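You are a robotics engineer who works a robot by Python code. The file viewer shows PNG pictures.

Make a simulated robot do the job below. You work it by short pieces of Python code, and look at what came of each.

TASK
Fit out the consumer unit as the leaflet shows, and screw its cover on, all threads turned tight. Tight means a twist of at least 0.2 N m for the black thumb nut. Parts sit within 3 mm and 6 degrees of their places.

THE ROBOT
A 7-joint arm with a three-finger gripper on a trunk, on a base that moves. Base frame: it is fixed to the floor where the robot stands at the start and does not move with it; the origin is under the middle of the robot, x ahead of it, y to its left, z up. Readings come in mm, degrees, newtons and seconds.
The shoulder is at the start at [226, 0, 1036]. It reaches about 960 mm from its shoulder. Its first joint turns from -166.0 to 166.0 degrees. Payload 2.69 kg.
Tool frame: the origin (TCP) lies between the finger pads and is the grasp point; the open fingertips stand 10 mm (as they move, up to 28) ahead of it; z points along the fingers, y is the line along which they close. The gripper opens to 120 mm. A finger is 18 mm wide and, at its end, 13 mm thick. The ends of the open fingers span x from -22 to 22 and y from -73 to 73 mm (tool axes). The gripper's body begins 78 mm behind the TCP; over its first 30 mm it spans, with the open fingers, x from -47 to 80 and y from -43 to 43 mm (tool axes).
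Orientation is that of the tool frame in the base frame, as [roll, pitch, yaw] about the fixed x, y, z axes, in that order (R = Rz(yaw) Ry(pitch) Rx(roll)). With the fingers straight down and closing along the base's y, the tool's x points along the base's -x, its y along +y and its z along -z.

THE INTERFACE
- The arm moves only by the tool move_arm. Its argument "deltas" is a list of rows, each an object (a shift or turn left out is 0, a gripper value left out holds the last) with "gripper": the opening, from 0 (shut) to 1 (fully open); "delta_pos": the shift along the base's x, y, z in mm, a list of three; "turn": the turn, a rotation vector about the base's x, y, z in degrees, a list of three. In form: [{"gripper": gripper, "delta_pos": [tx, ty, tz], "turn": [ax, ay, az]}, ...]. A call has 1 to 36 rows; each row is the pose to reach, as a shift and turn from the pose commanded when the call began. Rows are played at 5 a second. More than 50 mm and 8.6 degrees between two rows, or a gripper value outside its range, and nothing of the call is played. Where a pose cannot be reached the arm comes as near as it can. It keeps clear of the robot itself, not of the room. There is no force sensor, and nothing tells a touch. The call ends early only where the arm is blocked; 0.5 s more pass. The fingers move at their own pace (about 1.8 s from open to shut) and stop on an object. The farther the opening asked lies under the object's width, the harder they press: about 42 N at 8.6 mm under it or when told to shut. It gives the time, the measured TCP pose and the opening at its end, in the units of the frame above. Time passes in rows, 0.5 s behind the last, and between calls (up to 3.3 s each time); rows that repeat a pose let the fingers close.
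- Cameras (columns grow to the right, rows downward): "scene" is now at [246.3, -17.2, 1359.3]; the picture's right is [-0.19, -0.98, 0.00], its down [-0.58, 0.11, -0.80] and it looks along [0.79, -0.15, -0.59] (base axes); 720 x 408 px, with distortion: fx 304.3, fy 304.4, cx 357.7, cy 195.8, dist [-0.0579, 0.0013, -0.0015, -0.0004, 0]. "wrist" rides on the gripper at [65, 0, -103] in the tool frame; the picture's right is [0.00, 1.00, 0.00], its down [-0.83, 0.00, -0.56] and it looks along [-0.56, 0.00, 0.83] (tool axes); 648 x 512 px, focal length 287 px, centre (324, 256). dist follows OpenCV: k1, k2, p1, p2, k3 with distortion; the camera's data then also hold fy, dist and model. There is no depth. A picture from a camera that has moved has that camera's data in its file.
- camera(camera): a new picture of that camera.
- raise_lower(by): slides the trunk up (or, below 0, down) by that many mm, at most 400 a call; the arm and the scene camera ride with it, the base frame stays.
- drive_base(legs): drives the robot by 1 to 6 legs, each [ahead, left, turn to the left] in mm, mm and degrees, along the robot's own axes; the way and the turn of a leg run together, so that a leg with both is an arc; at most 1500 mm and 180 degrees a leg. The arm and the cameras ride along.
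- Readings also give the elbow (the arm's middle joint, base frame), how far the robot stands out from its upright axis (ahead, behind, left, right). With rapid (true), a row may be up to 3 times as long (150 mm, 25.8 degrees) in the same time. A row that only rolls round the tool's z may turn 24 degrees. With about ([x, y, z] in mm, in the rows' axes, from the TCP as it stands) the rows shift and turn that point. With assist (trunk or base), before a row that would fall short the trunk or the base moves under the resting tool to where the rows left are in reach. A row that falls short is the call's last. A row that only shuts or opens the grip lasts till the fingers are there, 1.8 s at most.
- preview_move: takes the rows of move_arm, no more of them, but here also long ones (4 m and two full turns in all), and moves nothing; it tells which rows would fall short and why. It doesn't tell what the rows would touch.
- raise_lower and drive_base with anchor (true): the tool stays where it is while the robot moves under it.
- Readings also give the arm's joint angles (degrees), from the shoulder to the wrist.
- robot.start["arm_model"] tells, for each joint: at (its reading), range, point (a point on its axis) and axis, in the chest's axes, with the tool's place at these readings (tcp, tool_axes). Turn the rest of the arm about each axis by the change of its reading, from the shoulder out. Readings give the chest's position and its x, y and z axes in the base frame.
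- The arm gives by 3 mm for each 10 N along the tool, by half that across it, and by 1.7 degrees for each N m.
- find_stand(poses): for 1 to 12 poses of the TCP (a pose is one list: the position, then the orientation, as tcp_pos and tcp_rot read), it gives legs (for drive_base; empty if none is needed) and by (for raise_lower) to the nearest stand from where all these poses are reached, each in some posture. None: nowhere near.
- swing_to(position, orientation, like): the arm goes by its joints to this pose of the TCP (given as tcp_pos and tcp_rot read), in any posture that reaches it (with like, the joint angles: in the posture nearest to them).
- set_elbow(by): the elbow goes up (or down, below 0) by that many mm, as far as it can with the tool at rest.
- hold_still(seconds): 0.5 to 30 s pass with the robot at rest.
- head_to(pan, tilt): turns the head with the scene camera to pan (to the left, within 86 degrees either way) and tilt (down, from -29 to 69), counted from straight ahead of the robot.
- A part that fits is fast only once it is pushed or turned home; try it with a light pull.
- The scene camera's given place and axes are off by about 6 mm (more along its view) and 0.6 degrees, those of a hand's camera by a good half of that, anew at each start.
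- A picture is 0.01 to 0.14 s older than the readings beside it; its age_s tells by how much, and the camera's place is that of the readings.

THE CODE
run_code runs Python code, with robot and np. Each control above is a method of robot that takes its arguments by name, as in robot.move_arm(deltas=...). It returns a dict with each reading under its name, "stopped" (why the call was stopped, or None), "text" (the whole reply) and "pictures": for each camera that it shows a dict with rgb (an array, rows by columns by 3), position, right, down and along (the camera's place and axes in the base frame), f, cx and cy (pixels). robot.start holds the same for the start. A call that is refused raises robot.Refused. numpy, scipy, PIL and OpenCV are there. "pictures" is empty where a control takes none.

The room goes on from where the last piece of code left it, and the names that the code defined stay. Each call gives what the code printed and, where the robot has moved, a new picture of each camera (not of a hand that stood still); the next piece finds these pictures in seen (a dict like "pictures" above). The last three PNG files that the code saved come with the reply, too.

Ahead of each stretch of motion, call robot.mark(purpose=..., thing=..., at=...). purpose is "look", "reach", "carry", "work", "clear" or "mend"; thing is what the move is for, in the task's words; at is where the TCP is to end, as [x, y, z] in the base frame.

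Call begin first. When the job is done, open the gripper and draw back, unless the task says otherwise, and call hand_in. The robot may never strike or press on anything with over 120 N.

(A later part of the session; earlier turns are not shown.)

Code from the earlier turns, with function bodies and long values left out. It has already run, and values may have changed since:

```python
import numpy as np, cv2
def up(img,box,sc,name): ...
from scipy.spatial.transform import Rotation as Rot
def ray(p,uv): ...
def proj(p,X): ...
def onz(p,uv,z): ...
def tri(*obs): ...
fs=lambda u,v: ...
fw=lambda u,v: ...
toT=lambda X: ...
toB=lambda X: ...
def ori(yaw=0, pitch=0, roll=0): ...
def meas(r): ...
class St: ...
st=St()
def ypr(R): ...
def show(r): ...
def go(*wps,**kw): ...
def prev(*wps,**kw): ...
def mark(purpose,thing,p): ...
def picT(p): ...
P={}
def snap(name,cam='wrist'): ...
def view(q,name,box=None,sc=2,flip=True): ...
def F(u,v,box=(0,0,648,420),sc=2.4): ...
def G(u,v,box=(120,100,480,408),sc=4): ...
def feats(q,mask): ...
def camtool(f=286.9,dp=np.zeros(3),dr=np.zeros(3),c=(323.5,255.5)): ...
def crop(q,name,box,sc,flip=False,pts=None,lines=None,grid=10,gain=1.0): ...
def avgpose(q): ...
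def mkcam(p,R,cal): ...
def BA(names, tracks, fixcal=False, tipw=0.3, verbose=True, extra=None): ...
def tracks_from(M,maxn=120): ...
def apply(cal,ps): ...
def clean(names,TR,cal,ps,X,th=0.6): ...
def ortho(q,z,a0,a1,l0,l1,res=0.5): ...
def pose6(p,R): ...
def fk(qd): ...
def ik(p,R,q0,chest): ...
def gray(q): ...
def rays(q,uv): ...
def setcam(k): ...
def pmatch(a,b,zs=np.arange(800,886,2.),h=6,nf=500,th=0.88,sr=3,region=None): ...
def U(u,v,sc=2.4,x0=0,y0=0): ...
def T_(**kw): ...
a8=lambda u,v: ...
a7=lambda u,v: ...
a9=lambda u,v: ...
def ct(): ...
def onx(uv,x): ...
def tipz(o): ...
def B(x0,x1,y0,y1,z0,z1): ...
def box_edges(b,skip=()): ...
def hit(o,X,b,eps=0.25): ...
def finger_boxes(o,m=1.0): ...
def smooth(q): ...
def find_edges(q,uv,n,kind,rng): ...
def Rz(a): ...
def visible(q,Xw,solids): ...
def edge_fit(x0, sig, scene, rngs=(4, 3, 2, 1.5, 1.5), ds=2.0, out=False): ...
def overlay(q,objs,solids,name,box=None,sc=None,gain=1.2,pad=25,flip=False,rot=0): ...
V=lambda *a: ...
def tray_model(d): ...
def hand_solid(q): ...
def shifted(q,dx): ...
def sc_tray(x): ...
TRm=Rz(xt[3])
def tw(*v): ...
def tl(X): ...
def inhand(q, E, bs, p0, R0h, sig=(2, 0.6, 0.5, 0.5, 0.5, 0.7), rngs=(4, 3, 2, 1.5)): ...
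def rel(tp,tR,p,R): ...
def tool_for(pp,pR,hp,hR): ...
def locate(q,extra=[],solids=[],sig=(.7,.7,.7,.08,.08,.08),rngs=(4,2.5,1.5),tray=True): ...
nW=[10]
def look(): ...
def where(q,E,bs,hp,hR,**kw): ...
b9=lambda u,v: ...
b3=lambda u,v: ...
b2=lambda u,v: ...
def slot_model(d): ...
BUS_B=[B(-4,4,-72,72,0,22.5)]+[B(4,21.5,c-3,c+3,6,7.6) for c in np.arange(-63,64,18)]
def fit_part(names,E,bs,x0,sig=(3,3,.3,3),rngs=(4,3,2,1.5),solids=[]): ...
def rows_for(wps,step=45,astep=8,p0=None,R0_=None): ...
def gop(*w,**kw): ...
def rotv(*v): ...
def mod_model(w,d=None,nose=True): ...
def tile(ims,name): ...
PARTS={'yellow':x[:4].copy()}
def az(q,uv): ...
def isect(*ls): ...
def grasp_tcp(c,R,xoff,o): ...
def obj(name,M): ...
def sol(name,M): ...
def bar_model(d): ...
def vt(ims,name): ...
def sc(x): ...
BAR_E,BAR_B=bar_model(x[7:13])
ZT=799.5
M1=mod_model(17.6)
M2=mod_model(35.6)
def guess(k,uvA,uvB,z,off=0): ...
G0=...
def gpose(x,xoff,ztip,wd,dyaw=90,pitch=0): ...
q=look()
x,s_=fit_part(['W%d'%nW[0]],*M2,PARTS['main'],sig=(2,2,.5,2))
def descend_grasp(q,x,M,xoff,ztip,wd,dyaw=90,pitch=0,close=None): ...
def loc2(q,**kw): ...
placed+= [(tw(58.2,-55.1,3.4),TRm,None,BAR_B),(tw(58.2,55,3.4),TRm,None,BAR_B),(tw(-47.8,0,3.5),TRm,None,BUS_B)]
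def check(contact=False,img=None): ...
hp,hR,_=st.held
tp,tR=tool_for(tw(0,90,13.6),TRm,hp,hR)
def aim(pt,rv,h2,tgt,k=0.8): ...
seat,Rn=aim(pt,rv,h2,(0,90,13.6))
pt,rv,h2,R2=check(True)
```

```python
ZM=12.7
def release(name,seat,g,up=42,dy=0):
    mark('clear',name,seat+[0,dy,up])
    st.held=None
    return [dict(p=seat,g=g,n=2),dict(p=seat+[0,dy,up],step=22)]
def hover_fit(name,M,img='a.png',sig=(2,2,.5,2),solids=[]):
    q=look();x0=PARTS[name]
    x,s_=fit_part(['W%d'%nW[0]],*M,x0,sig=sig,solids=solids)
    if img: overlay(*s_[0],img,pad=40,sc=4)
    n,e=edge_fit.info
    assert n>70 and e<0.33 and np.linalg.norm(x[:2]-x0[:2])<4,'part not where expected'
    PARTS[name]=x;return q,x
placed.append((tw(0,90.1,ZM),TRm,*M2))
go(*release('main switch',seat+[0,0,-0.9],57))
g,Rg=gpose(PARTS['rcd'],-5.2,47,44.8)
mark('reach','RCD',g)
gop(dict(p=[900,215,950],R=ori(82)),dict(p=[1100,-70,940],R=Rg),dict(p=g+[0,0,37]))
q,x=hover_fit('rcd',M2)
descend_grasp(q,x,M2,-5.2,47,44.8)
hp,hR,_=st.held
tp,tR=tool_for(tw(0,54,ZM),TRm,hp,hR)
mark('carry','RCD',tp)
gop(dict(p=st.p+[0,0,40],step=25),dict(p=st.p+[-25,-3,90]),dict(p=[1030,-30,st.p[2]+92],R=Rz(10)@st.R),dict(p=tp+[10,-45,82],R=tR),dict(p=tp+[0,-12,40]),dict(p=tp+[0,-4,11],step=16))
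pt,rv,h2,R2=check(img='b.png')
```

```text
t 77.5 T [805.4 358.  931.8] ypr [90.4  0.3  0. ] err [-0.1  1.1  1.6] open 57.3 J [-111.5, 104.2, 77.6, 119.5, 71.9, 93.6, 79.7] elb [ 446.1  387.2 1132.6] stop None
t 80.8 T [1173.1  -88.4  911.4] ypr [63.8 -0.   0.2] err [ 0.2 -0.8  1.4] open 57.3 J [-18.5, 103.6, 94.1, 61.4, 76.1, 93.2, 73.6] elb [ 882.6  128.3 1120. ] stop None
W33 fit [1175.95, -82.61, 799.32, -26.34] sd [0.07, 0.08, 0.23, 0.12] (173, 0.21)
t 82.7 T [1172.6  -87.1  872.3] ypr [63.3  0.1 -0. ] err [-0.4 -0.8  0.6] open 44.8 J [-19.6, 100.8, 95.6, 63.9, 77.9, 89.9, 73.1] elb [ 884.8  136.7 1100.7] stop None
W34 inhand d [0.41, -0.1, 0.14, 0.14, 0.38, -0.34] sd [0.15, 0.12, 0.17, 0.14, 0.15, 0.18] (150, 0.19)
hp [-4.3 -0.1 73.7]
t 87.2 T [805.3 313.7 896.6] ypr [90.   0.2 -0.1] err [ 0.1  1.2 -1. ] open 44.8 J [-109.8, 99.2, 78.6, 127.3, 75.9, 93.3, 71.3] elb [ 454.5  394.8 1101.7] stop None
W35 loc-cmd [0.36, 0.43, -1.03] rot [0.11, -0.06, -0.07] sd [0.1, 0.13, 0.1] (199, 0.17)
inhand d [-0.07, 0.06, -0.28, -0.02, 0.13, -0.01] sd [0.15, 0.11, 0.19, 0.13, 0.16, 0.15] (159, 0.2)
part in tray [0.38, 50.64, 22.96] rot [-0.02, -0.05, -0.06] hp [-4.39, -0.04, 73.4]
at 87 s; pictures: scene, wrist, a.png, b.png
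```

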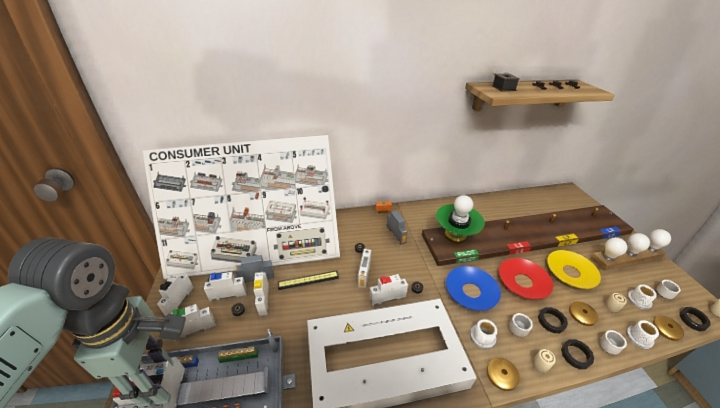

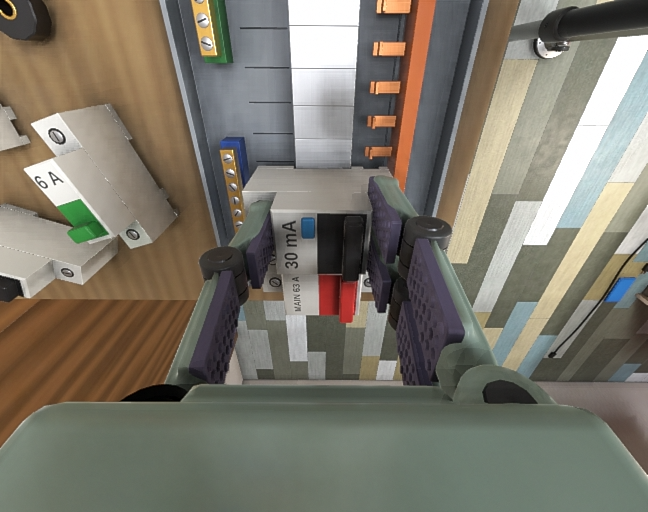

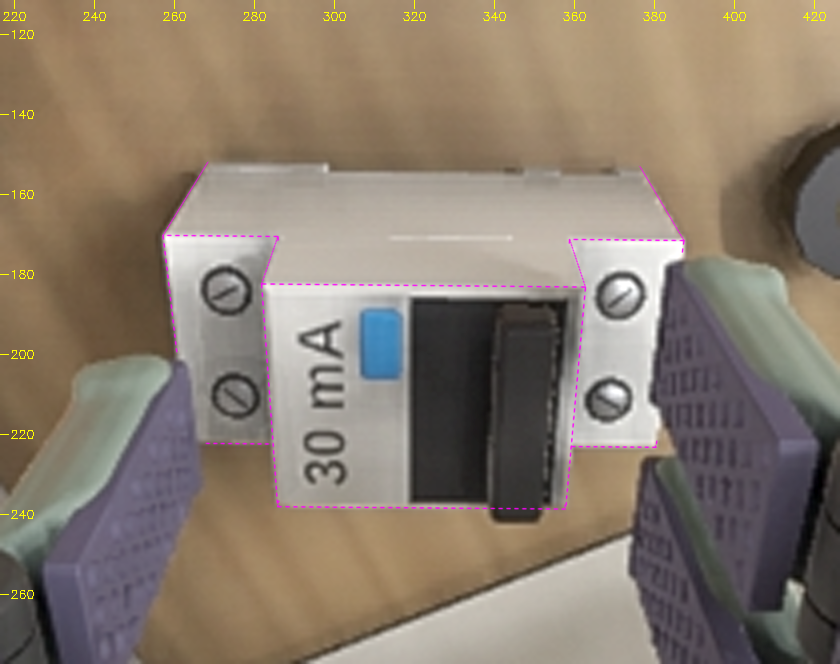

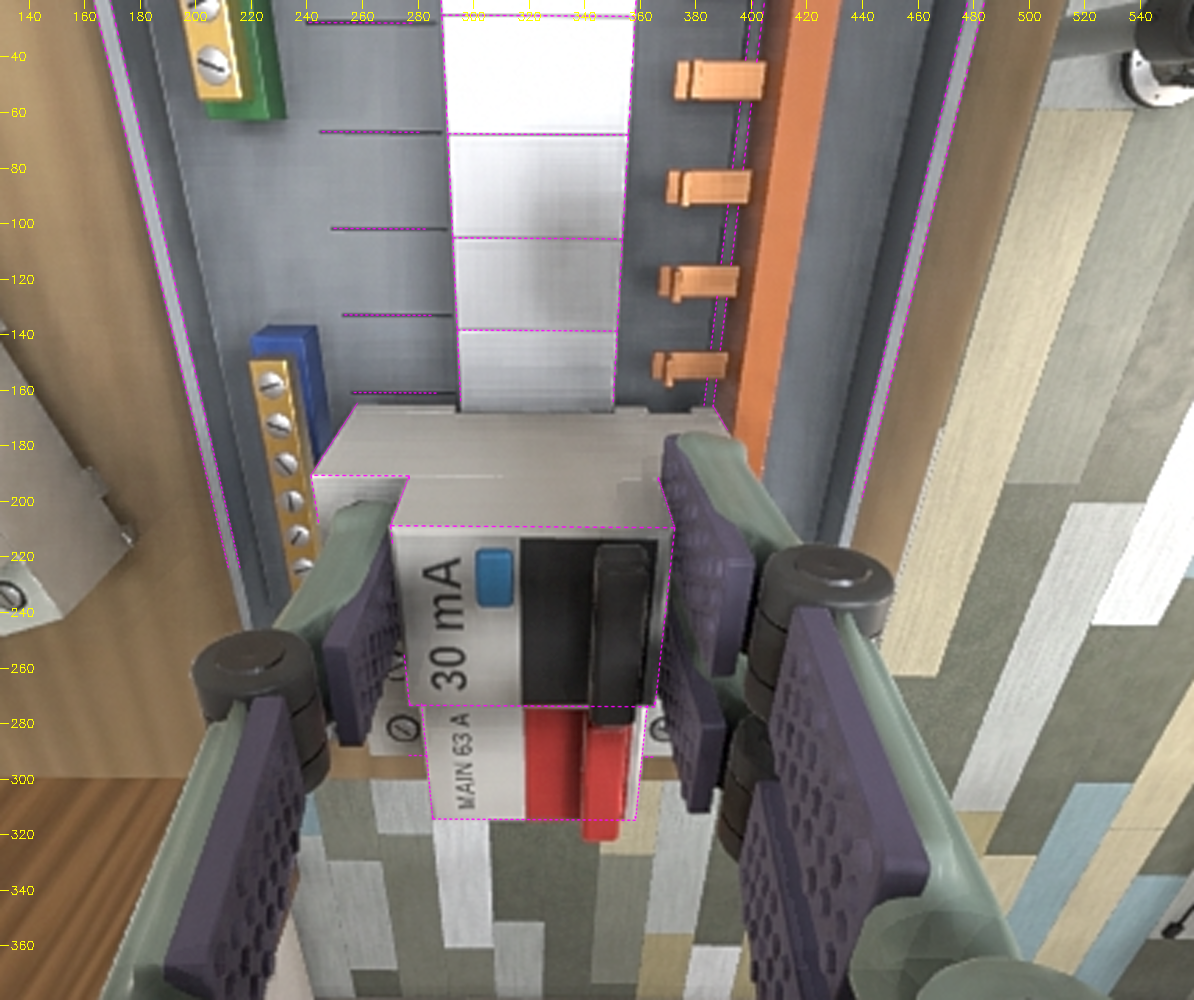

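```python
def press(name,tgt,pt,rv,h2,over=6.5,pre=8,pull=2.2,img=None,k=0.8):
    seat,Rn=aim(pt,rv,h2,tgt,k)
    mark('work',name,seat)
    go(dict(p=seat+[0,0,pre],R=Rn,n=2),dict(p=seat+[0,0,-over],step=3.8))
    p1,rv1,h1,_=check(True,img)
    assert np.linalg.norm(p1-tgt)<1.3,'not seated'
    seat=seat+[0,0,p1[2]-tgt[2]-(h2[2]-h1[2])]
    go(dict(p=seat+[0,0,pull],step=6))
    p2,rv2,h3,_=check(True)
    assert p2[2]-p1[2]<0.7,'not latched'
    return seat,p2
seat,p2=press('RCD',V(0,54.1,ZM),pt,rv,h2)
```

```text
t 88.5 T [805.  316.  886.3] ypr [90.   0.1 -0.1] err [0.2 0.1 5.5] open 44.8 J [-110.0, 98.4, 80.1, 127.3, 77.5, 92.6, 71.9] elb [ 455.4  397.  1097. ] stop None
W36 loc-cmd [0.28, 0.66, 5.19] rot [-0.07, -0.2, -0.09] sd [0.11, 0.16, 0.11] (199, 0.19)
inhand d [-0.16, 0.2, -0.76, -0.23, 0.01, 0.19] sd [0.14, 0.11, 0.17, 0.12, 0.16, 0.15] (160, 0.18)
part in tray [-0.04, 54.19, 12.9] rot [-0.06, 0.07, -0.23] hp [-4.49, 0.09, 72.92]
t 89.1 T [805.  316.1 886.3] ypr [90.   0.1 -0.1] err [ 0.1  0.2 -2.9] open 44.8 J [-110.1, 98.5, 79.9, 127.4, 77.3, 92.7, 71.8] elb [ 453.3  395.9 1097.2] stop None
W37 loc-cmd [0.32, 0.66, -3.21] rot [-0.07, -0.17, -0.09] sd [0.1, 0.16, 0.11] (199, 0.17)
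inhand d [-0.14, 0.17, -0.58, -0.19, 0.07, 0.19] sd [0.14, 0.11, 0.18, 0.12, 0.16, 0.15] (158, 0.18)
part in tray [-0.01, 54.17, 12.72] rot [-0.12, 0.06, -0.23] hp [-4.46, 0.07, 73.1]
at 89 s; pictures: scene, wrist
```

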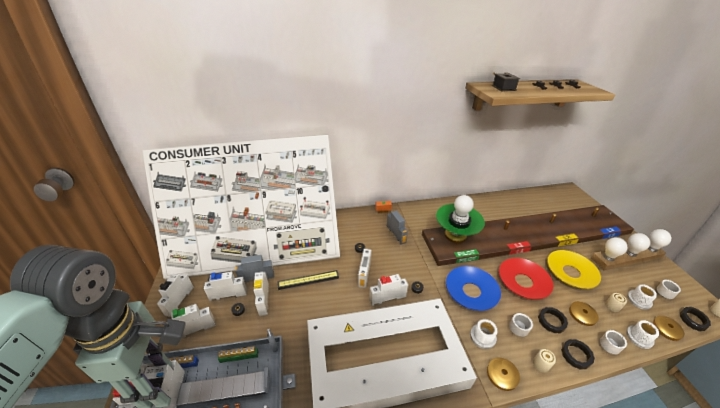

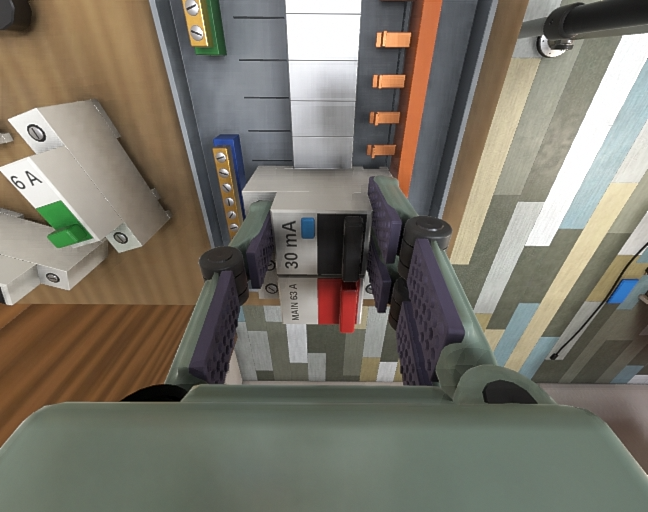

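```python
placed.append((tw(0,54.1,ZM),TRm,*M2))
print('knuckle',onx((168,265),10.5),onx((145.5,270),9.5),tipz(77.8),onx((483,232),23.5),onx((510,236),22.5))
print('knuckle45',onx((221,256),10.5),onx((199,262),9.5),tipz(44.8))
def boxpts(b,d=2.0):
    lo,hi=b;gs=[np.linspace(lo[i],hi[i],max(2,int((hi[i]-lo[i])/d)+1)) for i in range(3)]
    G_=np.stack(np.meshgrid(*gs,indexing='ij'),-1).reshape(-1,3)
    return G_[((np.abs(G_-lo)<1e-9)|(np.abs(G_-hi)<1e-9)).any(1)]
def hand_pts(o):
    t=tipz(o);h=o/2;P_=[]
    for (x0,x1,sg) in ((-9,9,-1),(-22,-4,1),(4,22,1)):
        P_.append(boxpts(B(x0,x1,*sorted([sg*h,sg*(h+13)]),t-38,t)))
        P_.append(boxpts(B(x0-1.5,x1+1.5,*sorted([sg*(h+3),sg*(h+18.5)]),t-50,t-35)))
        for f in np.linspace(0,1,8):
            yc=(h+11)*(1-f)+22*f;z0=(t-42)*(1-f)-85*f;P_.append(boxpts(B(x0,x1,*sorted([sg*(yc-9),sg*(yc+9)]),z0-4,z0+4),4))
    P_.append(boxpts(B(-47,47,-45,45,-150,-78),5));P_.append(boxpts(B(47,82,-17,17,-130,-85),5))
    return np.concatenate(P_)
TOG=B(-19,-11,-7,7,64,73)
def clear(p,R,o,things,pts=None):
    Xw=(hand_pts(o) if pts is None else pts)@R.T+p;out={}
    for nm,(pp,RR,bs) in things.items():
        Xl=(Xw-pp)@RR;dm=1e9
        for lo,hi in bs:
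            dd=np.maximum(lo-Xl,Xl-hi);d=np.where((dd<0).all(1),dd.max(1),np.linalg.norm(np.maximum(dd,0),axis=1));dm=min(dm,d.min())
        if dm<30: out[nm]=round(float(dm),1)
    return out
def th(*names): return {n:(PARTS[n][:3],Rz(PARTS[n][3]),M1[1]+[TOG]) for n in names}
MS=mod_model(17.6,nose=False)
MS=(MS[0]+box_edges(B(-15,15,-5,5,30,43.6),('bot','vert')),MS[1])
x,s_=fit_part(['W2','W3','W28'],*MS,PARTS['spd'],sig=(2,2,.3,2));PARTS['spd']=x
tile([overlay(*v,None,sc=5,pad=10) for v in s_],'a.png')
for xo in (-13.5,-10,0):
  for zt in (30,34):
    g,Rg=gpose(x,xo,zt,80)
    print(xo,zt,[[clear(g+[0,0,dz],Rg,o,th('red')) for dz in (0,15,30)] for o in (88,80)])
```

```text
knuckle [ 10.5 -50.5 -30. ] [  9.5 -57.5 -31.5] 22.139481052517116 [ 23.5  50.1 -29.5] [ 22.5  58.5 -30.1]
knuckle45 [ 10.5 -34.6 -24.5] [  9.5 -41.7 -26.7] 26.462426089386273
fit [1020.88, -58.24, 799.47, -19.95] sd [0.07, 0.04, 0.08, 0.08] (445, 0.2)
-13.5 30 [[{'red': 2.1}, {'red': 4.0}, {'red': 4.0}], [{'red': 2.0}, {'red': 7.5}, {'red': 7.5}]]
-13.5 34 [[{'red': 3.6}, {'red': 4.0}, {'red': 4.1}], [{'red': 4.3}, {'red': 7.5}, {'red': 7.5}]]
-10 30 [[{'red': 3.8}, {'red': 6.0}, {'red': 6.0}], [{'red': 4.0}, {'red': 9.1}, {'red': 9.1}]]
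-10 34 [[{'red': 5.5}, {'red': 6.0}, {'red': 6.1}], [{'red': 5.9}, {'red': 9.1}, {'red': 9.1}]]
0 30 [[{'red': 10.0}, {'red': 10.5}, {'red': 15.2}], [{'red': 13.4}, {'red': 13.7}, {'red': 16.6}]]
0 34 [[{'red': 10.0}, {'red': 12.3}, {'red': 15.2}], [{'red': 13.6}, {'red': 14.6}, {'red': 16.6}]]
at 89 s; pictures: a.png
```

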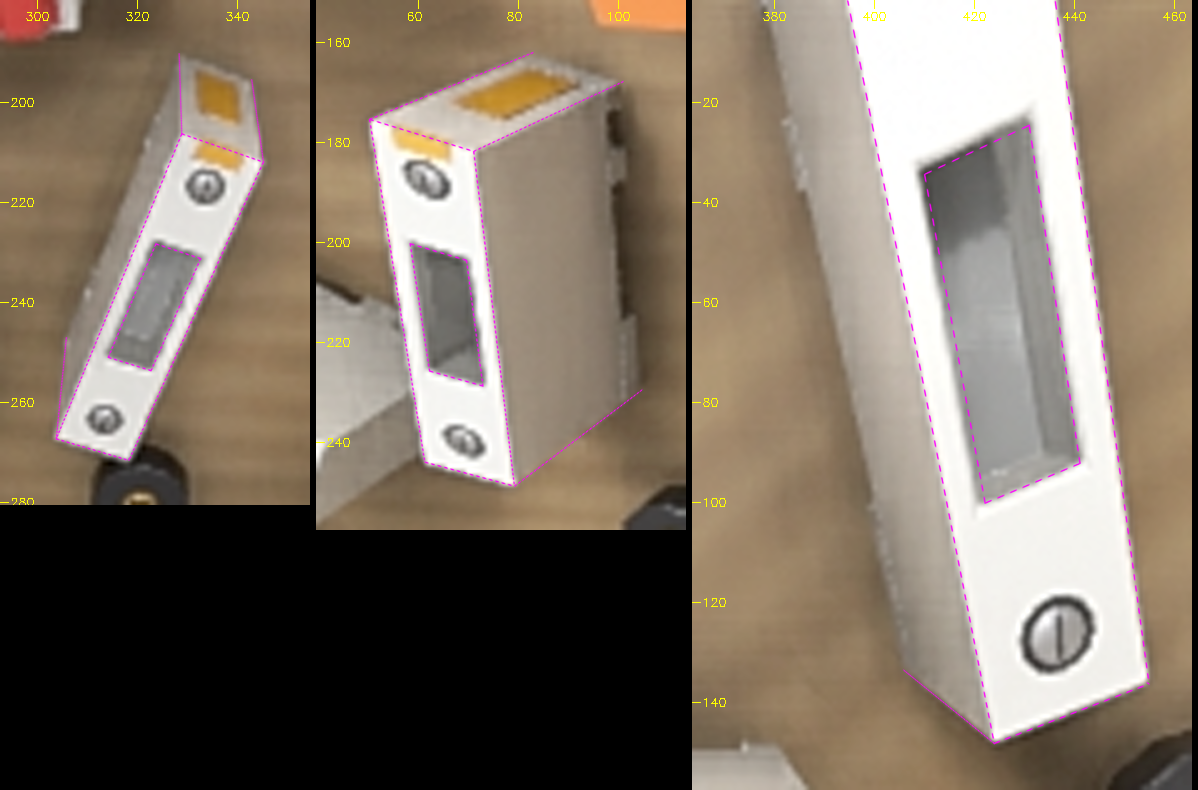

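```python
def hand_pts(o):
    t=tipz(o);h=o/2;P_=[]
    for (x0,x1,sg) in ((-9,9,-1),(-22,-4,1),(4,22,1)):
        P_.append(boxpts(B(x0,x1,*sorted([sg*h,sg*(h+13)]),t-46,t)))
        P_.append(boxpts(B(x0-1.5,x1+1.5,*sorted([sg*(h+3),sg*(h+20)]),t-60,t-44)))
        for f in np.linspace(0,1,8):
            yc=(h+11)*(1-f)+22*f;z0=(t-52)*(1-f)-90*f;P_.append(boxpts(B(x0,x1,*sorted([sg*(yc-9),sg*(yc+9)]),z0-4,z0+4),4))
    P_.append(boxpts(B(-47,47,-45,45,-150,-78),5));P_.append(boxpts(B(47,82,-17,17,-130,-85),5))
    return np.concatenate(P_)
def finger_boxes(o,m=1.0):
    t=tipz(o);h=o/2;bs=[]
    for (x0,x1,sg) in ((-9,9,-1),(-22,-4,1),(4,22,1)):
        ys=sorted([sg*(h-0.3),sg*(h+13+m)]);bs.append(B(x0-m,x1+m,*ys,t-48,t+m))
        ys=sorted([sg*(h+3),sg*(h+20+m)]);bs.append(B(x0-2-m,x1+2+m,*ys,t-60,t-43))
        for k in range(5):
            f=(k+.5)/5;yc=(h+11)*(1-f)+22*f;z0=(t-52)*(1-f)+(-90)*f
            ys=sorted([sg*(yc-11),sg*(yc+12)]);bs.append(B(x0-m,x1+m,*ys,z0-8,z0+8))
    return bs
go(*release('RCD',seat,57))
g,Rg=gpose(PARTS['spd'],-13.3,33,80)
print([clear(g+[0,0,dz],Rg,88,th('red')) for dz in (0,15,30)])
mark('reach','surge protector base',g)
gop(dict(p=[900,150,945],R=ori(80),g=88),dict(p=g+[-5,15,80],R=Rg),dict(p=g+[0,0,24]))
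q,x=hover_fit('spd',MS)
xr,_=fit_part(['W%d'%nW[0]],*M1,PARTS['red'],sig=(2,2,.3,2))
```

```text
t 90.5 T [804.7 316.5 929.3] ypr [90.   0.1 -0.1] err [-0.2  0.5  0.3] open 57.1 J [-110.0, 101.2, 74.5, 125.3, 72.0, 95.7, 72.4] elb [ 452.2  389.3 1117.8] stop None
[{'red': 4.1}, {'red': 4.1}, {'red': 4.1}]
t 93.5 T [1015.8  -71.1  878.3] ypr [70.2  0.3  0.1] err [-0.5 -0.4  0.1] open 88.2 J [-38.8, 104.8, 90.1, 105.0, 75.7, 86.4, 44.2] elb [ 835.7  243.  1127.5] stop None
W38 fit [1021.38, -57.61, 799.25, -19.65] sd [0.08, 0.1, 0.2, 0.15] (152, 0.17)
fit [945.51, -94.37, 799.16, -83.43] sd [0.06, 0.04, 0.16, 0.09] (137, 0.19)
at 93 s; pictures: scene, wrist, a.png
```

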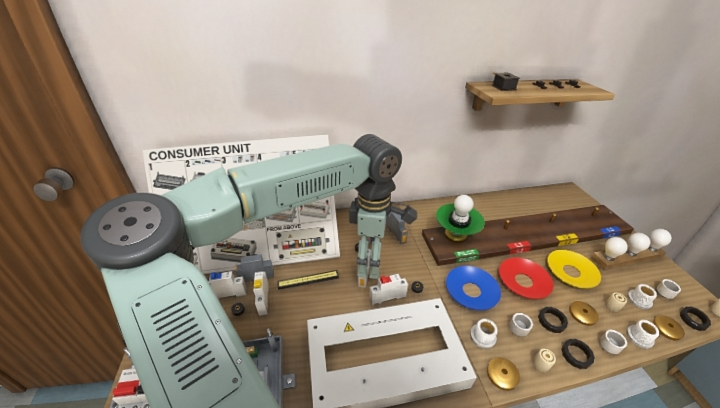

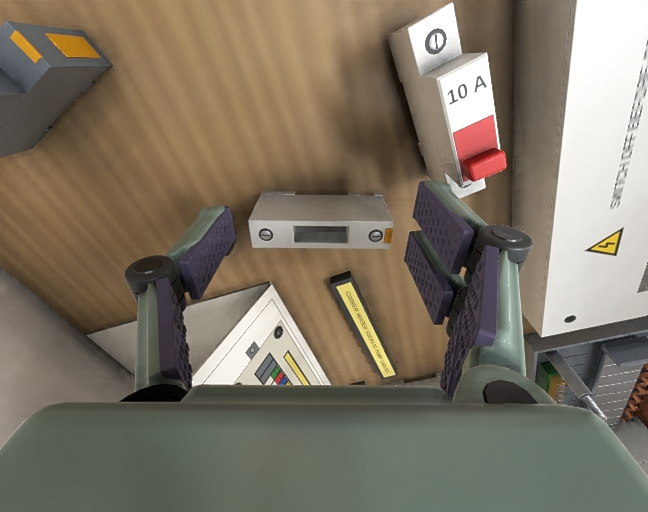

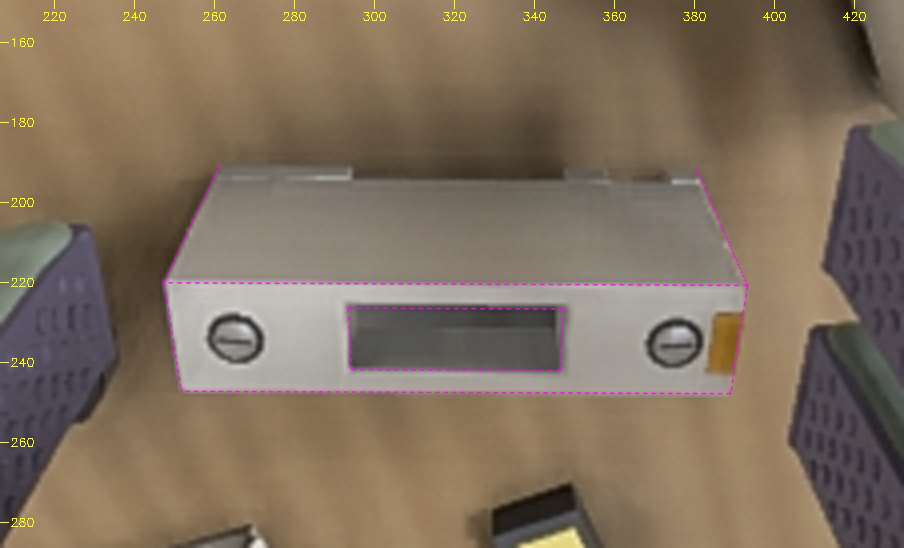

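```python
def carry(name,slot,lift=90,mid=None):
    hp,hR,_=st.held
    tp,tR=tool_for(tw(0,slot,ZM),TRm,hp,hR)
    mark('carry',name,tp)
    p0=st.p.copy();R0_=st.R.copy();rv=Rot.from_matrix(tR@R0_.T).as_rotvec()
    Rf=lambda f:Rot.from_rotvec(rv*f).as_matrix()@R0_
    d=(tp-p0)*[1,1,0];d/=np.linalg.norm(d)
    w=[dict(p=p0+[0,0,45],step=25),dict(p=p0+[0,0,lift]+d*6)]
    if mid is not None: w.append(dict(p=[mid[0],mid[1],p0[2]+lift],R=Rf(0.55)))
    w+=[dict(p=tp+[5,-30,lift-12],R=tR),dict(p=tp+[0,-11,40]),dict(p=tp+[0,-4,11],step=16)]
    gop(*w)
    return check(img='b.png')
descend_grasp(q,x,MS,-13.3,33,80)
assert abs(st.r['opening']-80)<1.5
pt,rv,h2,R2=carry('surge protector base',27)
```

```text
t 95.3 T [1017.4  -68.3  854.8] ypr [70.2  0.2  0.1] err [ 0.2  1.7 -0.4] open 79.7 J [-38.7, 103.2, 92.1, 105.4, 77.8, 84.7, 44.1] elb [ 836.6  242.5 1114. ] stop None
W39 inhand d [-0.74, 0.03, 0.46, -0.16, -0.11, -0.03] sd [0.17, 0.09, 0.19, 0.22, 0.26, 0.18] (157, 0.2)
hp [-12.3   0.   56. ]
t 99.0 T [803.8 278.2 879.9] ypr [90.1 -0.1  0.2] err [-1.6  0.7 -0. ] open 79.7 J [-108.0, 97.9, 80.0, 132.0, 77.3, 92.2, 65.1] elb [ 461.9  399.4 1096.8] stop None
W40 loc-cmd [-0.2, 0.91, -0.94] rot [-0.19, 0.17, -0.01] sd [0.06, 0.07, 0.06] (360, 0.18)
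inhand d [-0.11, -0.15, -0.18, -0.25, -0.47, -0.23] sd [0.17, 0.1, 0.2, 0.19, 0.28, 0.17] (163, 0.25)
part in tray [-0.22, 23.83, 22.9] rot [0.27, 0.42, 0.22] hp [-12.41, -0.12, 55.85]
at 99 s; pictures: scene, wrist, b.png
```

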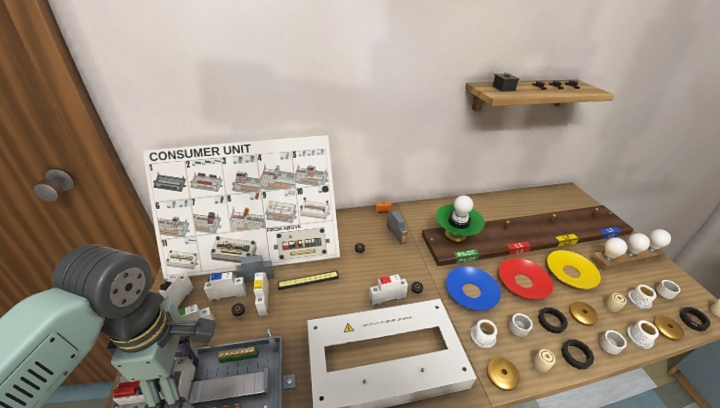

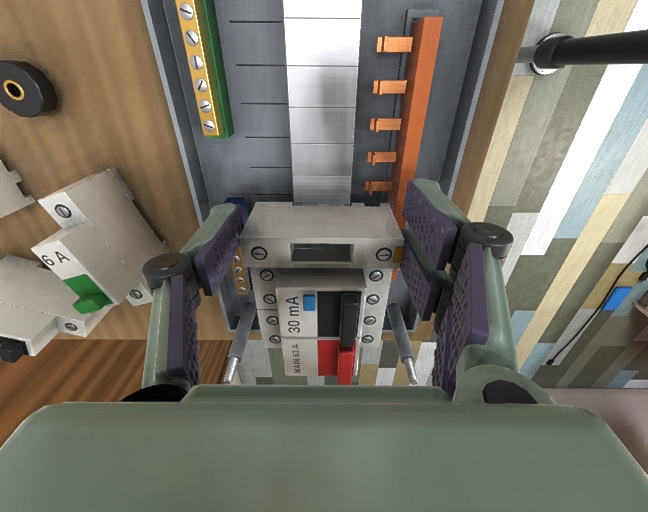

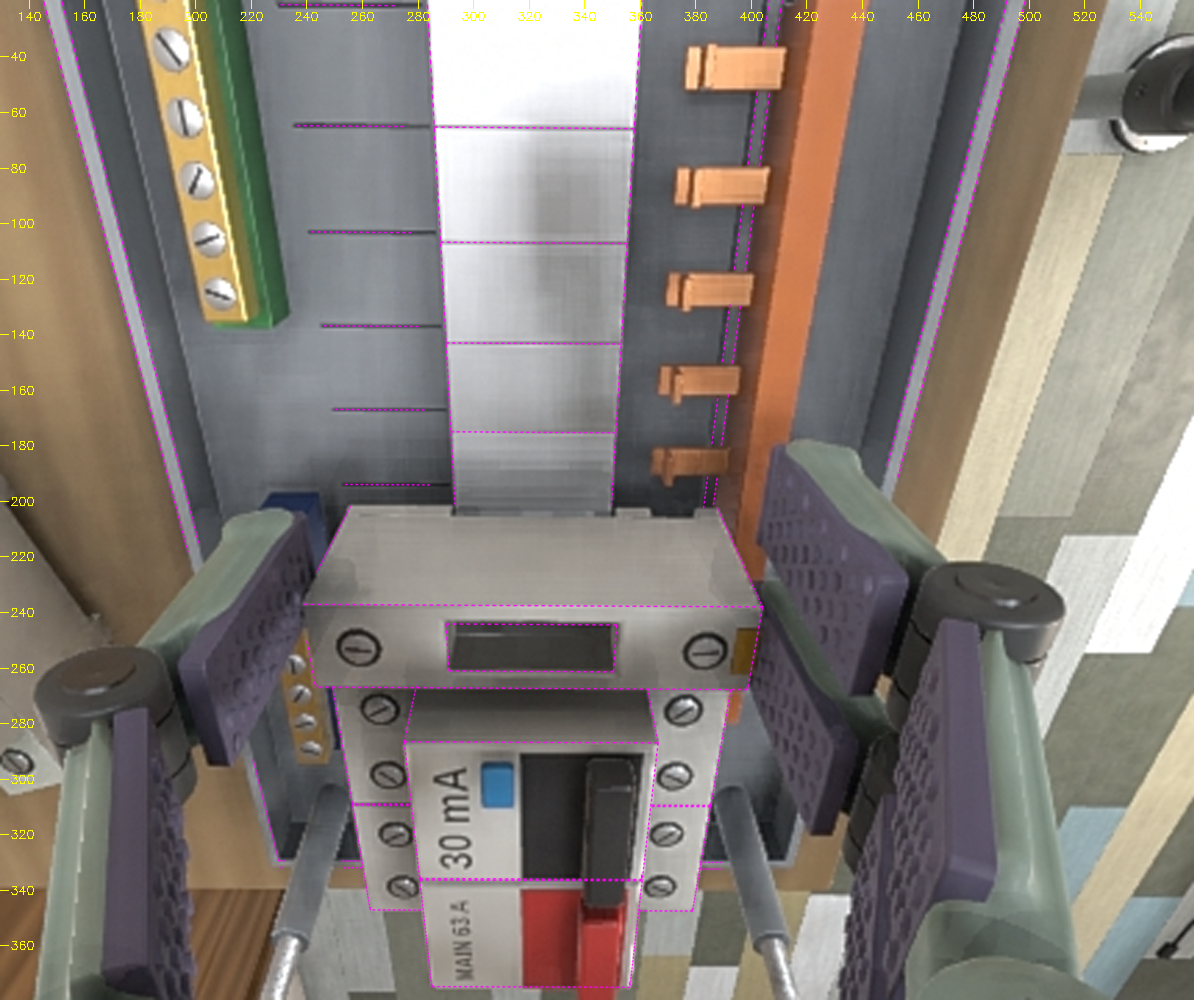

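```python
def press(name,tgt,pt,rv,h2,over=6.5,pre=8,pull=2.2,img=None,k=0.8,off=(0,0,0)):
    seat,Rn=aim(pt,rv,h2,tgt,k)
    mark('work',name,seat)
    go(dict(p=seat+[0,0,pre]+off,R=Rn,n=2),dict(p=seat+[0,0,pre-3.5]+np.array(off)*0.5),dict(p=seat+[0,0,-over],step=3.8))
    p1,rv1,h1,_=check(True,img);press.last=(seat,p1,rv1,h1)
    assert np.linalg.norm(p1-tgt)<1.3,'not seated'
    seat=seat+[0,0,p1[2]-tgt[2]-(h2[2]-h1[2])]
    go(dict(p=seat+[0,0,pull],step=6))
    p2,rv2,h3,_=check(True)
    assert p2[2]-p1[2]<0.7,'not latched'
    return seat,p2
seat,p2=press('surge protector base',V(0,27.1,ZM),pt,rv,h2,off=(-0.4,0,0))
```

```text
t 100.4 T [805.6 281.3 870.1] ypr [90.1  0.1 -0.1] err [0.4 0.3 6.8] open 79.7 J [-108.2, 97.1, 81.6, 132.1, 79.2, 91.4, 65.4] elb [ 464.1  396.9 1090.1] stop None
W41 loc-cmd [-0.26, 0.61, 5.6] rot [0.27, -0.03, 0.19] sd [0.06, 0.08, 0.06] (325, 0.23)
inhand d [-0.04, -0.08, 0.07, -0.39, -0.39, -0.1] sd [0.17, 0.09, 0.22, 0.19, 0.3, 0.18] (162, 0.25)
part in tray [0.02, 27.18, 12.59] rot [0.44, 0.03, 0.12] hp [-12.35, -0.05, 56.11]
t 101.0 T [805.7 281.4 870.2] ypr [90.1 -0.  -0.1] err [ 0.5  0.4 -1.9] open 79.7 J [-108.4, 97.2, 81.3, 132.3, 78.9, 91.4, 65.5] elb [ 466.8  398.6 1091.6] stop None
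W42 loc-cmd [-0.23, 0.69, -3.21] rot [0.21, 0.02, 0.18] sd [0.06, 0.08, 0.06] (322, 0.23)
inhand d [-0.03, -0.11, 0.13, -0.38, -0.35, -0.19] sd [0.17, 0.09, 0.22, 0.19, 0.31, 0.18] (162, 0.24)
part in tray [0.04, 27.2, 12.54] rot [0.34, 0.07, 0.2] hp [-12.34, -0.08, 56.17]
at 101 s; pictures: scene, wrist
```

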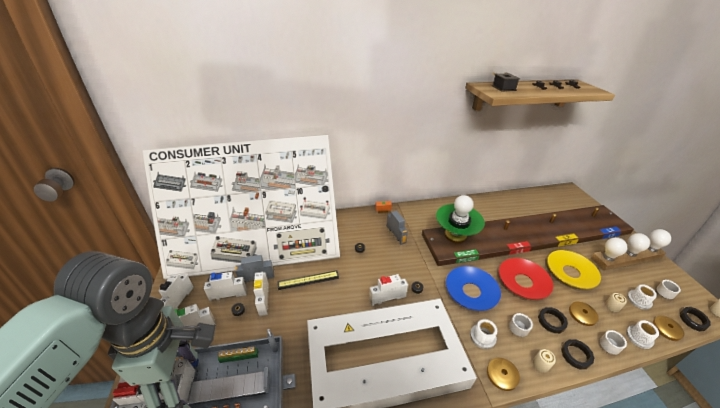

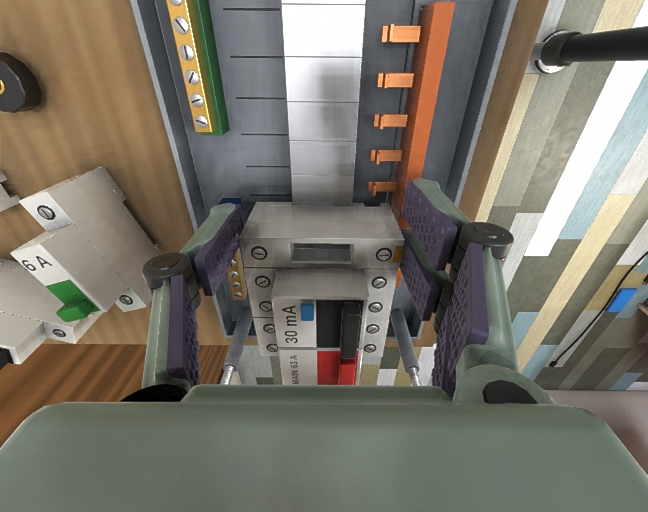

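```python
placed.append((tw(0,27.1,ZM),TRm,*MS))
PARTS['black']=G0['black'].copy();PARTS['yellow'][2]=ZT
go(*release('surge protector base',seat,88,up=55))
g,Rg=gpose(PARTS['black'],-3,47,44.8)
print([clear(g+[0,0,dz],Rg,57,th('green','blue')) for dz in (0,15)])
mark('reach','black breaker',g)
gop(dict(p=[900,315,940],R=ori(80),g=57),dict(p=g+[-8,-2,58],R=Rg),dict(p=g+[0,0,37]))
q,x=hover_fit('black',M1)
descend_grasp(q,x,M1,-3,47,44.8)
assert abs(st.r['opening']-44.8)<1.5
pt,rv,h2,R2=carry('black breaker',9)
```

```text
t 102.6 T [804.1 282.2 923.5] ypr [90.1 -0.  -0.2] err [-1.1  1.2 -1.4] open 88.4 J [-108.3, 100.7, 73.8, 129.7, 71.5, 95.2, 66.3] elb [ 463.5  393.4 1115.5] stop None
[{}, {}]
t 104.5 T [1013.3  356.2  910. ] ypr [68.   0.1  0.2] err [0.4 0.8 0. ] open 57.0 J [-76.8, 99.2, 84.1, 86.7, 81.3, 96.5, 101.5] elb [ 656.3  385.7 1101. ] stop None
W43 fit [1014.24, 359.18, 799.53, -20.58] sd [0.08, 0.1, 0.26, 0.15] (144, 0.22)
t 106.4 T [1011.7  356.8  872.5] ypr [69.1 -0.3 -0. ] err [-0.2  1.5 -0.8] open 44.9 J [-77.5, 96.4, 86.5, 88.3, 83.4, 93.8, 99.9] elb [ 651.3  394.1 1081.2] stop None
W44 inhand d [-0.42, -0.04, 0.96, 0.14, -0.02, -0.32] sd [0.34, 0.21, 0.3, 0.24, 0.29, 0.26] (101, 0.15)
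hp [-3.7 -0.  73.4]
t 109.4 T [804.3 267.9 898.2] ypr [89.9 -0.1 -0.1] err [-1.1 -0.3  0.9] open 44.9 J [-107.6, 99.5, 77.1, 132.6, 74.2, 92.8, 63.7] elb [ 465.9  395.5 1105.5] stop None
W45 loc-cmd [-0.65, 0.0, 0.54] rot [-0.17, -0.18, -0.07] sd [0.09, 0.1, 0.07] (326, 0.2)
inhand d [0.23, -0.06, -0.08, 0.17, 0.47, -0.31] sd [0.41, 0.24, 0.34, 0.24, 0.35, 0.25] (111, 0.3)
part in tray [-0.37, 4.55, 24.31] rot [-0.65, -0.35, 0.23] hp [-3.45, -0.1, 73.31]
at 109 s; pictures: scene, wrist, a.png, b.png
```

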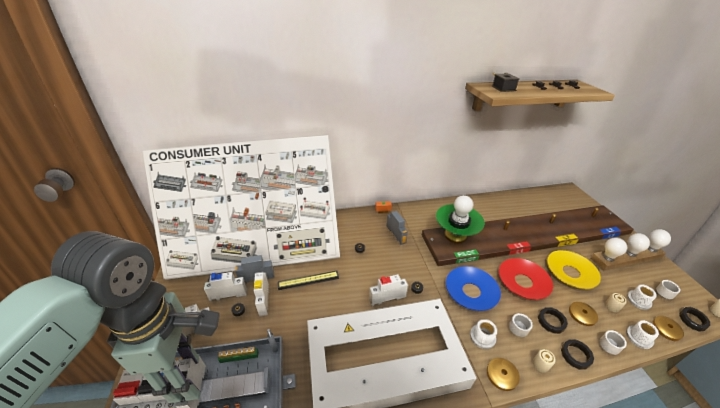

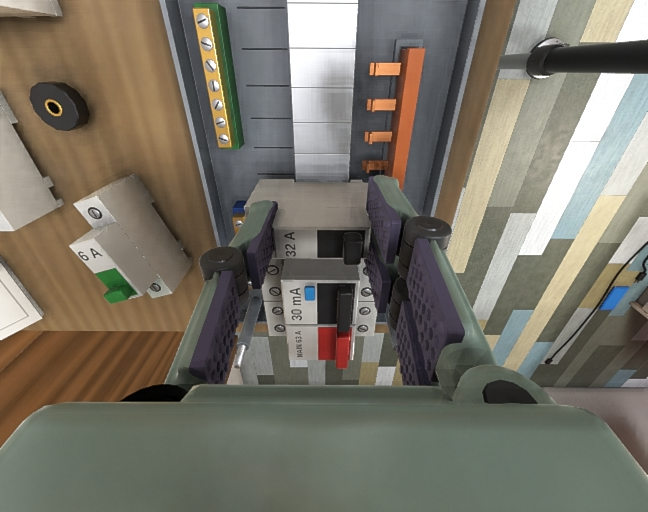

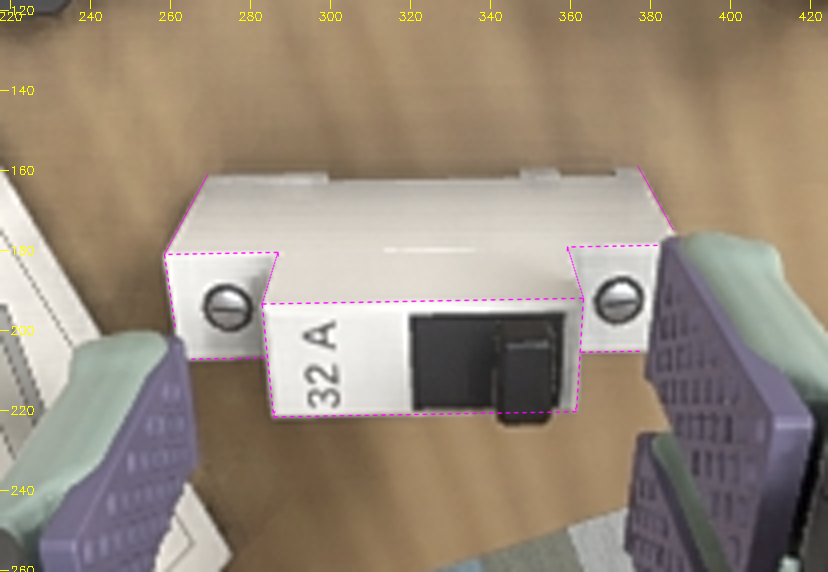

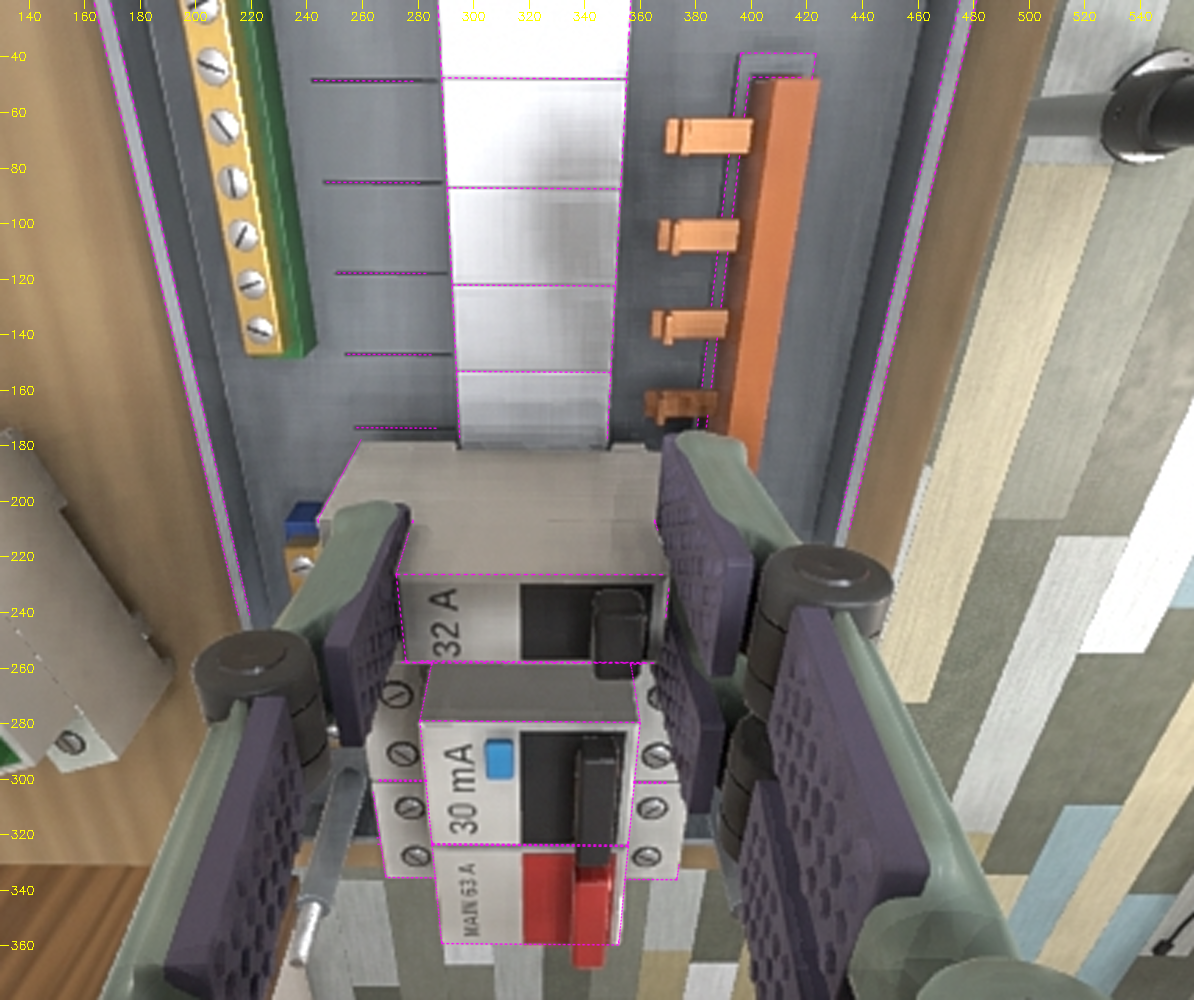

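```python
def addfeet(M,w):
    E=list(M[0])
    for y in (-w/2,w/2): E+=[(V(-16,y,6),V(16,y,6),'s'),(V(19,y,0),V(39,y,0),'s')]
    return (E,M[1])
M1=addfeet(M1,17.6);M2=addfeet(M2,35.6);st.M=M1
q=P['W45'];pt,rv,h2,R2,_=where(q,*M1,*st.held[:2],sig=(1,.5,.7,.5,.7,.5),rngs=(2,1.5))
seat,p2=press('black breaker',V(0,9.1,ZM),pt,rv,h2,k=0.5)
placed.append((tw(0,9.1,ZM),TRm,*M1))
go(*release('black breaker',seat,57))
g,Rg=gpose(PARTS['yellow'],-13.8,47,44.8)
print([clear(g+[0,0,dz],Rg,57,th('green','blue')) for dz in (0,15)])
mark('reach','yellow breaker',g)
gop(dict(p=g+[-25,12,60],R=Rg),dict(p=g+[0,0,37]))
q,x=hover_fit('yellow',M1)
```

```text
inhand d [-0.21, -0.25, 0.05, 0.48, 0.17, -0.22] sd [0.15, 0.17, 0.3, 0.19, 0.12, 0.19] (142, 0.13)
part in tray [-0.18, 4.99, 24.19] rot [-0.35, -0.65, 0.14] hp [-3.89, -0.29, 73.43]
t 110.8 T [804.7 271.7 886.8] ypr [89.9 -0.1 -0. ] err [-1.2 -0.3  7.5] open 44.9 J [-107.6, 98.6, 79.1, 132.4, 76.2, 92.1, 64.2] elb [ 467.7  399.3 1098.8] stop None
W46 loc-cmd [-0.75, 0.52, 6.35] rot [-0.42, -0.4, 0.02] sd [0.09, 0.1, 0.07] (325, 0.25)
inhand d [-0.03, -0.16, -0.45, 0.24, 0.1, -0.2] sd [0.15, 0.16, 0.3, 0.18, 0.13, 0.2] (139, 0.14)
part in tray [0.09, 9.13, 12.49] rot [-0.35, -0.31, 0.15] hp [-3.71, -0.2, 72.93]
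t 111.5 T [804.7 271.7 886.8] ypr [89.9 -0.1 -0. ] err [-1.2 -0.3 -0.5] open 44.9 J [-107.8, 98.7, 78.9, 132.5, 76.0, 92.2, 64.2] elb [ 466.2  399.1 1099.2] stop None
W47 loc-cmd [-0.79, 0.56, -1.64] rot [-0.44, -0.43, 0.02] sd [0.09, 0.1, 0.07] (323, 0.24)
inhand d [-0.21, -0.31, 0.2, 0.47, 0.17, -0.15] sd [0.15, 0.16, 0.32, 0.18, 0.13, 0.21] (141, 0.27)
part in tray [0.25, 9.31, 11.83] rot [-0.44, -0.57, 0.1] hp [-3.89, -0.35, 73.59]
t 112.6 T [805.9 273.5 927.9] ypr [90.  -0.   0.5] err [-0.1  1.5  0.8] open 57.1 J [-107.2, 101.5, 73.4, 129.9, 70.3, 95.4, 65.0] elb [ 470.1  395.  1120.8] stop None
[{}, {}]
t 114.4 T [987.6 158.1 909.2] ypr [91.  -0.   0.4] err [-1.3 -1.3 -0.8] open 57.1 J [-70.1, 105.4, 84.8, 109.6, 73.4, 89.9, 49.0] elb [ 693.2  360.2 1138.7] stop None
W48 fit [988.51, 174.01, 799.03, 1.1] sd [0.07, 0.13, 0.28, 0.15] (162, 0.25)
at 114 s; pictures: scene, wrist, a.png
```

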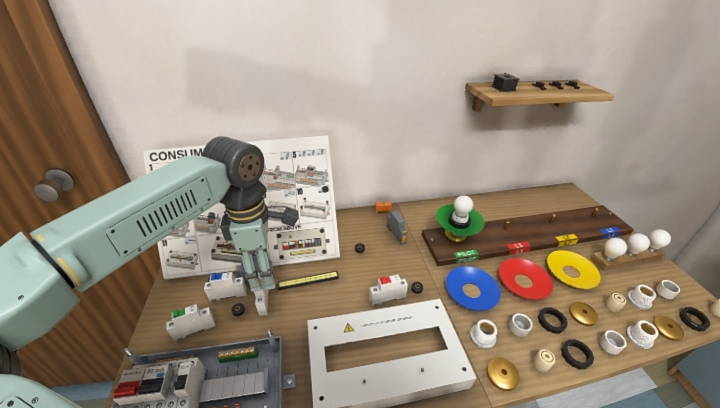

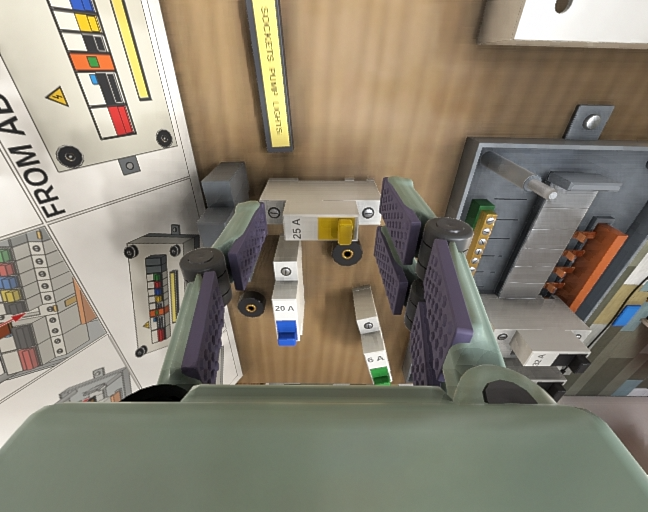

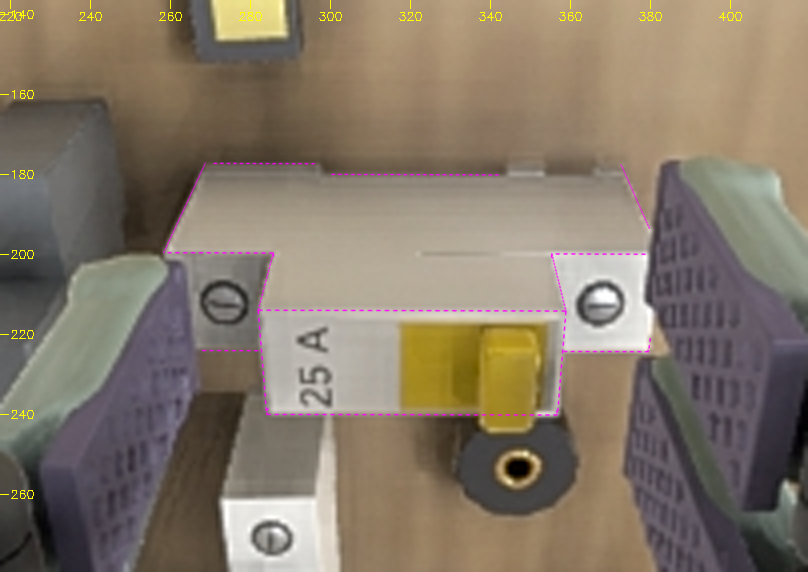

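```python
descend_grasp(q,x,M1,-14.1,47,44.8)
assert abs(st.r['opening']-44.8)<1.5
pt,rv,h2,R2=carry('yellow breaker',-9)
```

```text
t 116.3 T [987.8 159.3 873.8] ypr [91.6  0.3 -0.3] err [-1.6 -1.5 -0.1] open 44.7 J [-70.3, 103.2, 88.3, 111.4, 77.4, 86.9, 47.6] elb [ 696.8  367.2 1122.7] stop None
W49 inhand d [0.08, -0.02, -0.35, 0.03, 0.21, 0.28] sd [0.18, 0.18, 0.39, 0.19, 0.14, 0.21] (120, 0.18)
hp [-13.4  -0.   74.5]
t 119.2 T [805.2 241.6 898.6] ypr [90. -0.  0.] err [-0.2  1.2  0.2] open 44.7 J [-105.1, 98.7, 75.7, 135.4, 73.8, 93.6, 58.3] elb [ 480.4  399.9 1100.6] stop None
W50 loc-cmd [0.37, 0.77, 0.22] rot [0.01, -0.02, -0.0] sd [0.1, 0.1, 0.07] (360, 0.21)
inhand d [-0.11, 0.08, 0.17, -0.33, 0.19, 0.28] sd [0.18, 0.18, 0.36, 0.19, 0.14, 0.22] (111, 0.17)
part in tray [0.32, -12.11, 23.75] rot [-0.18, 0.31, -0.28] hp [-13.52, 0.06, 74.69]
at 119 s; pictures: scene, wrist, b.png
```

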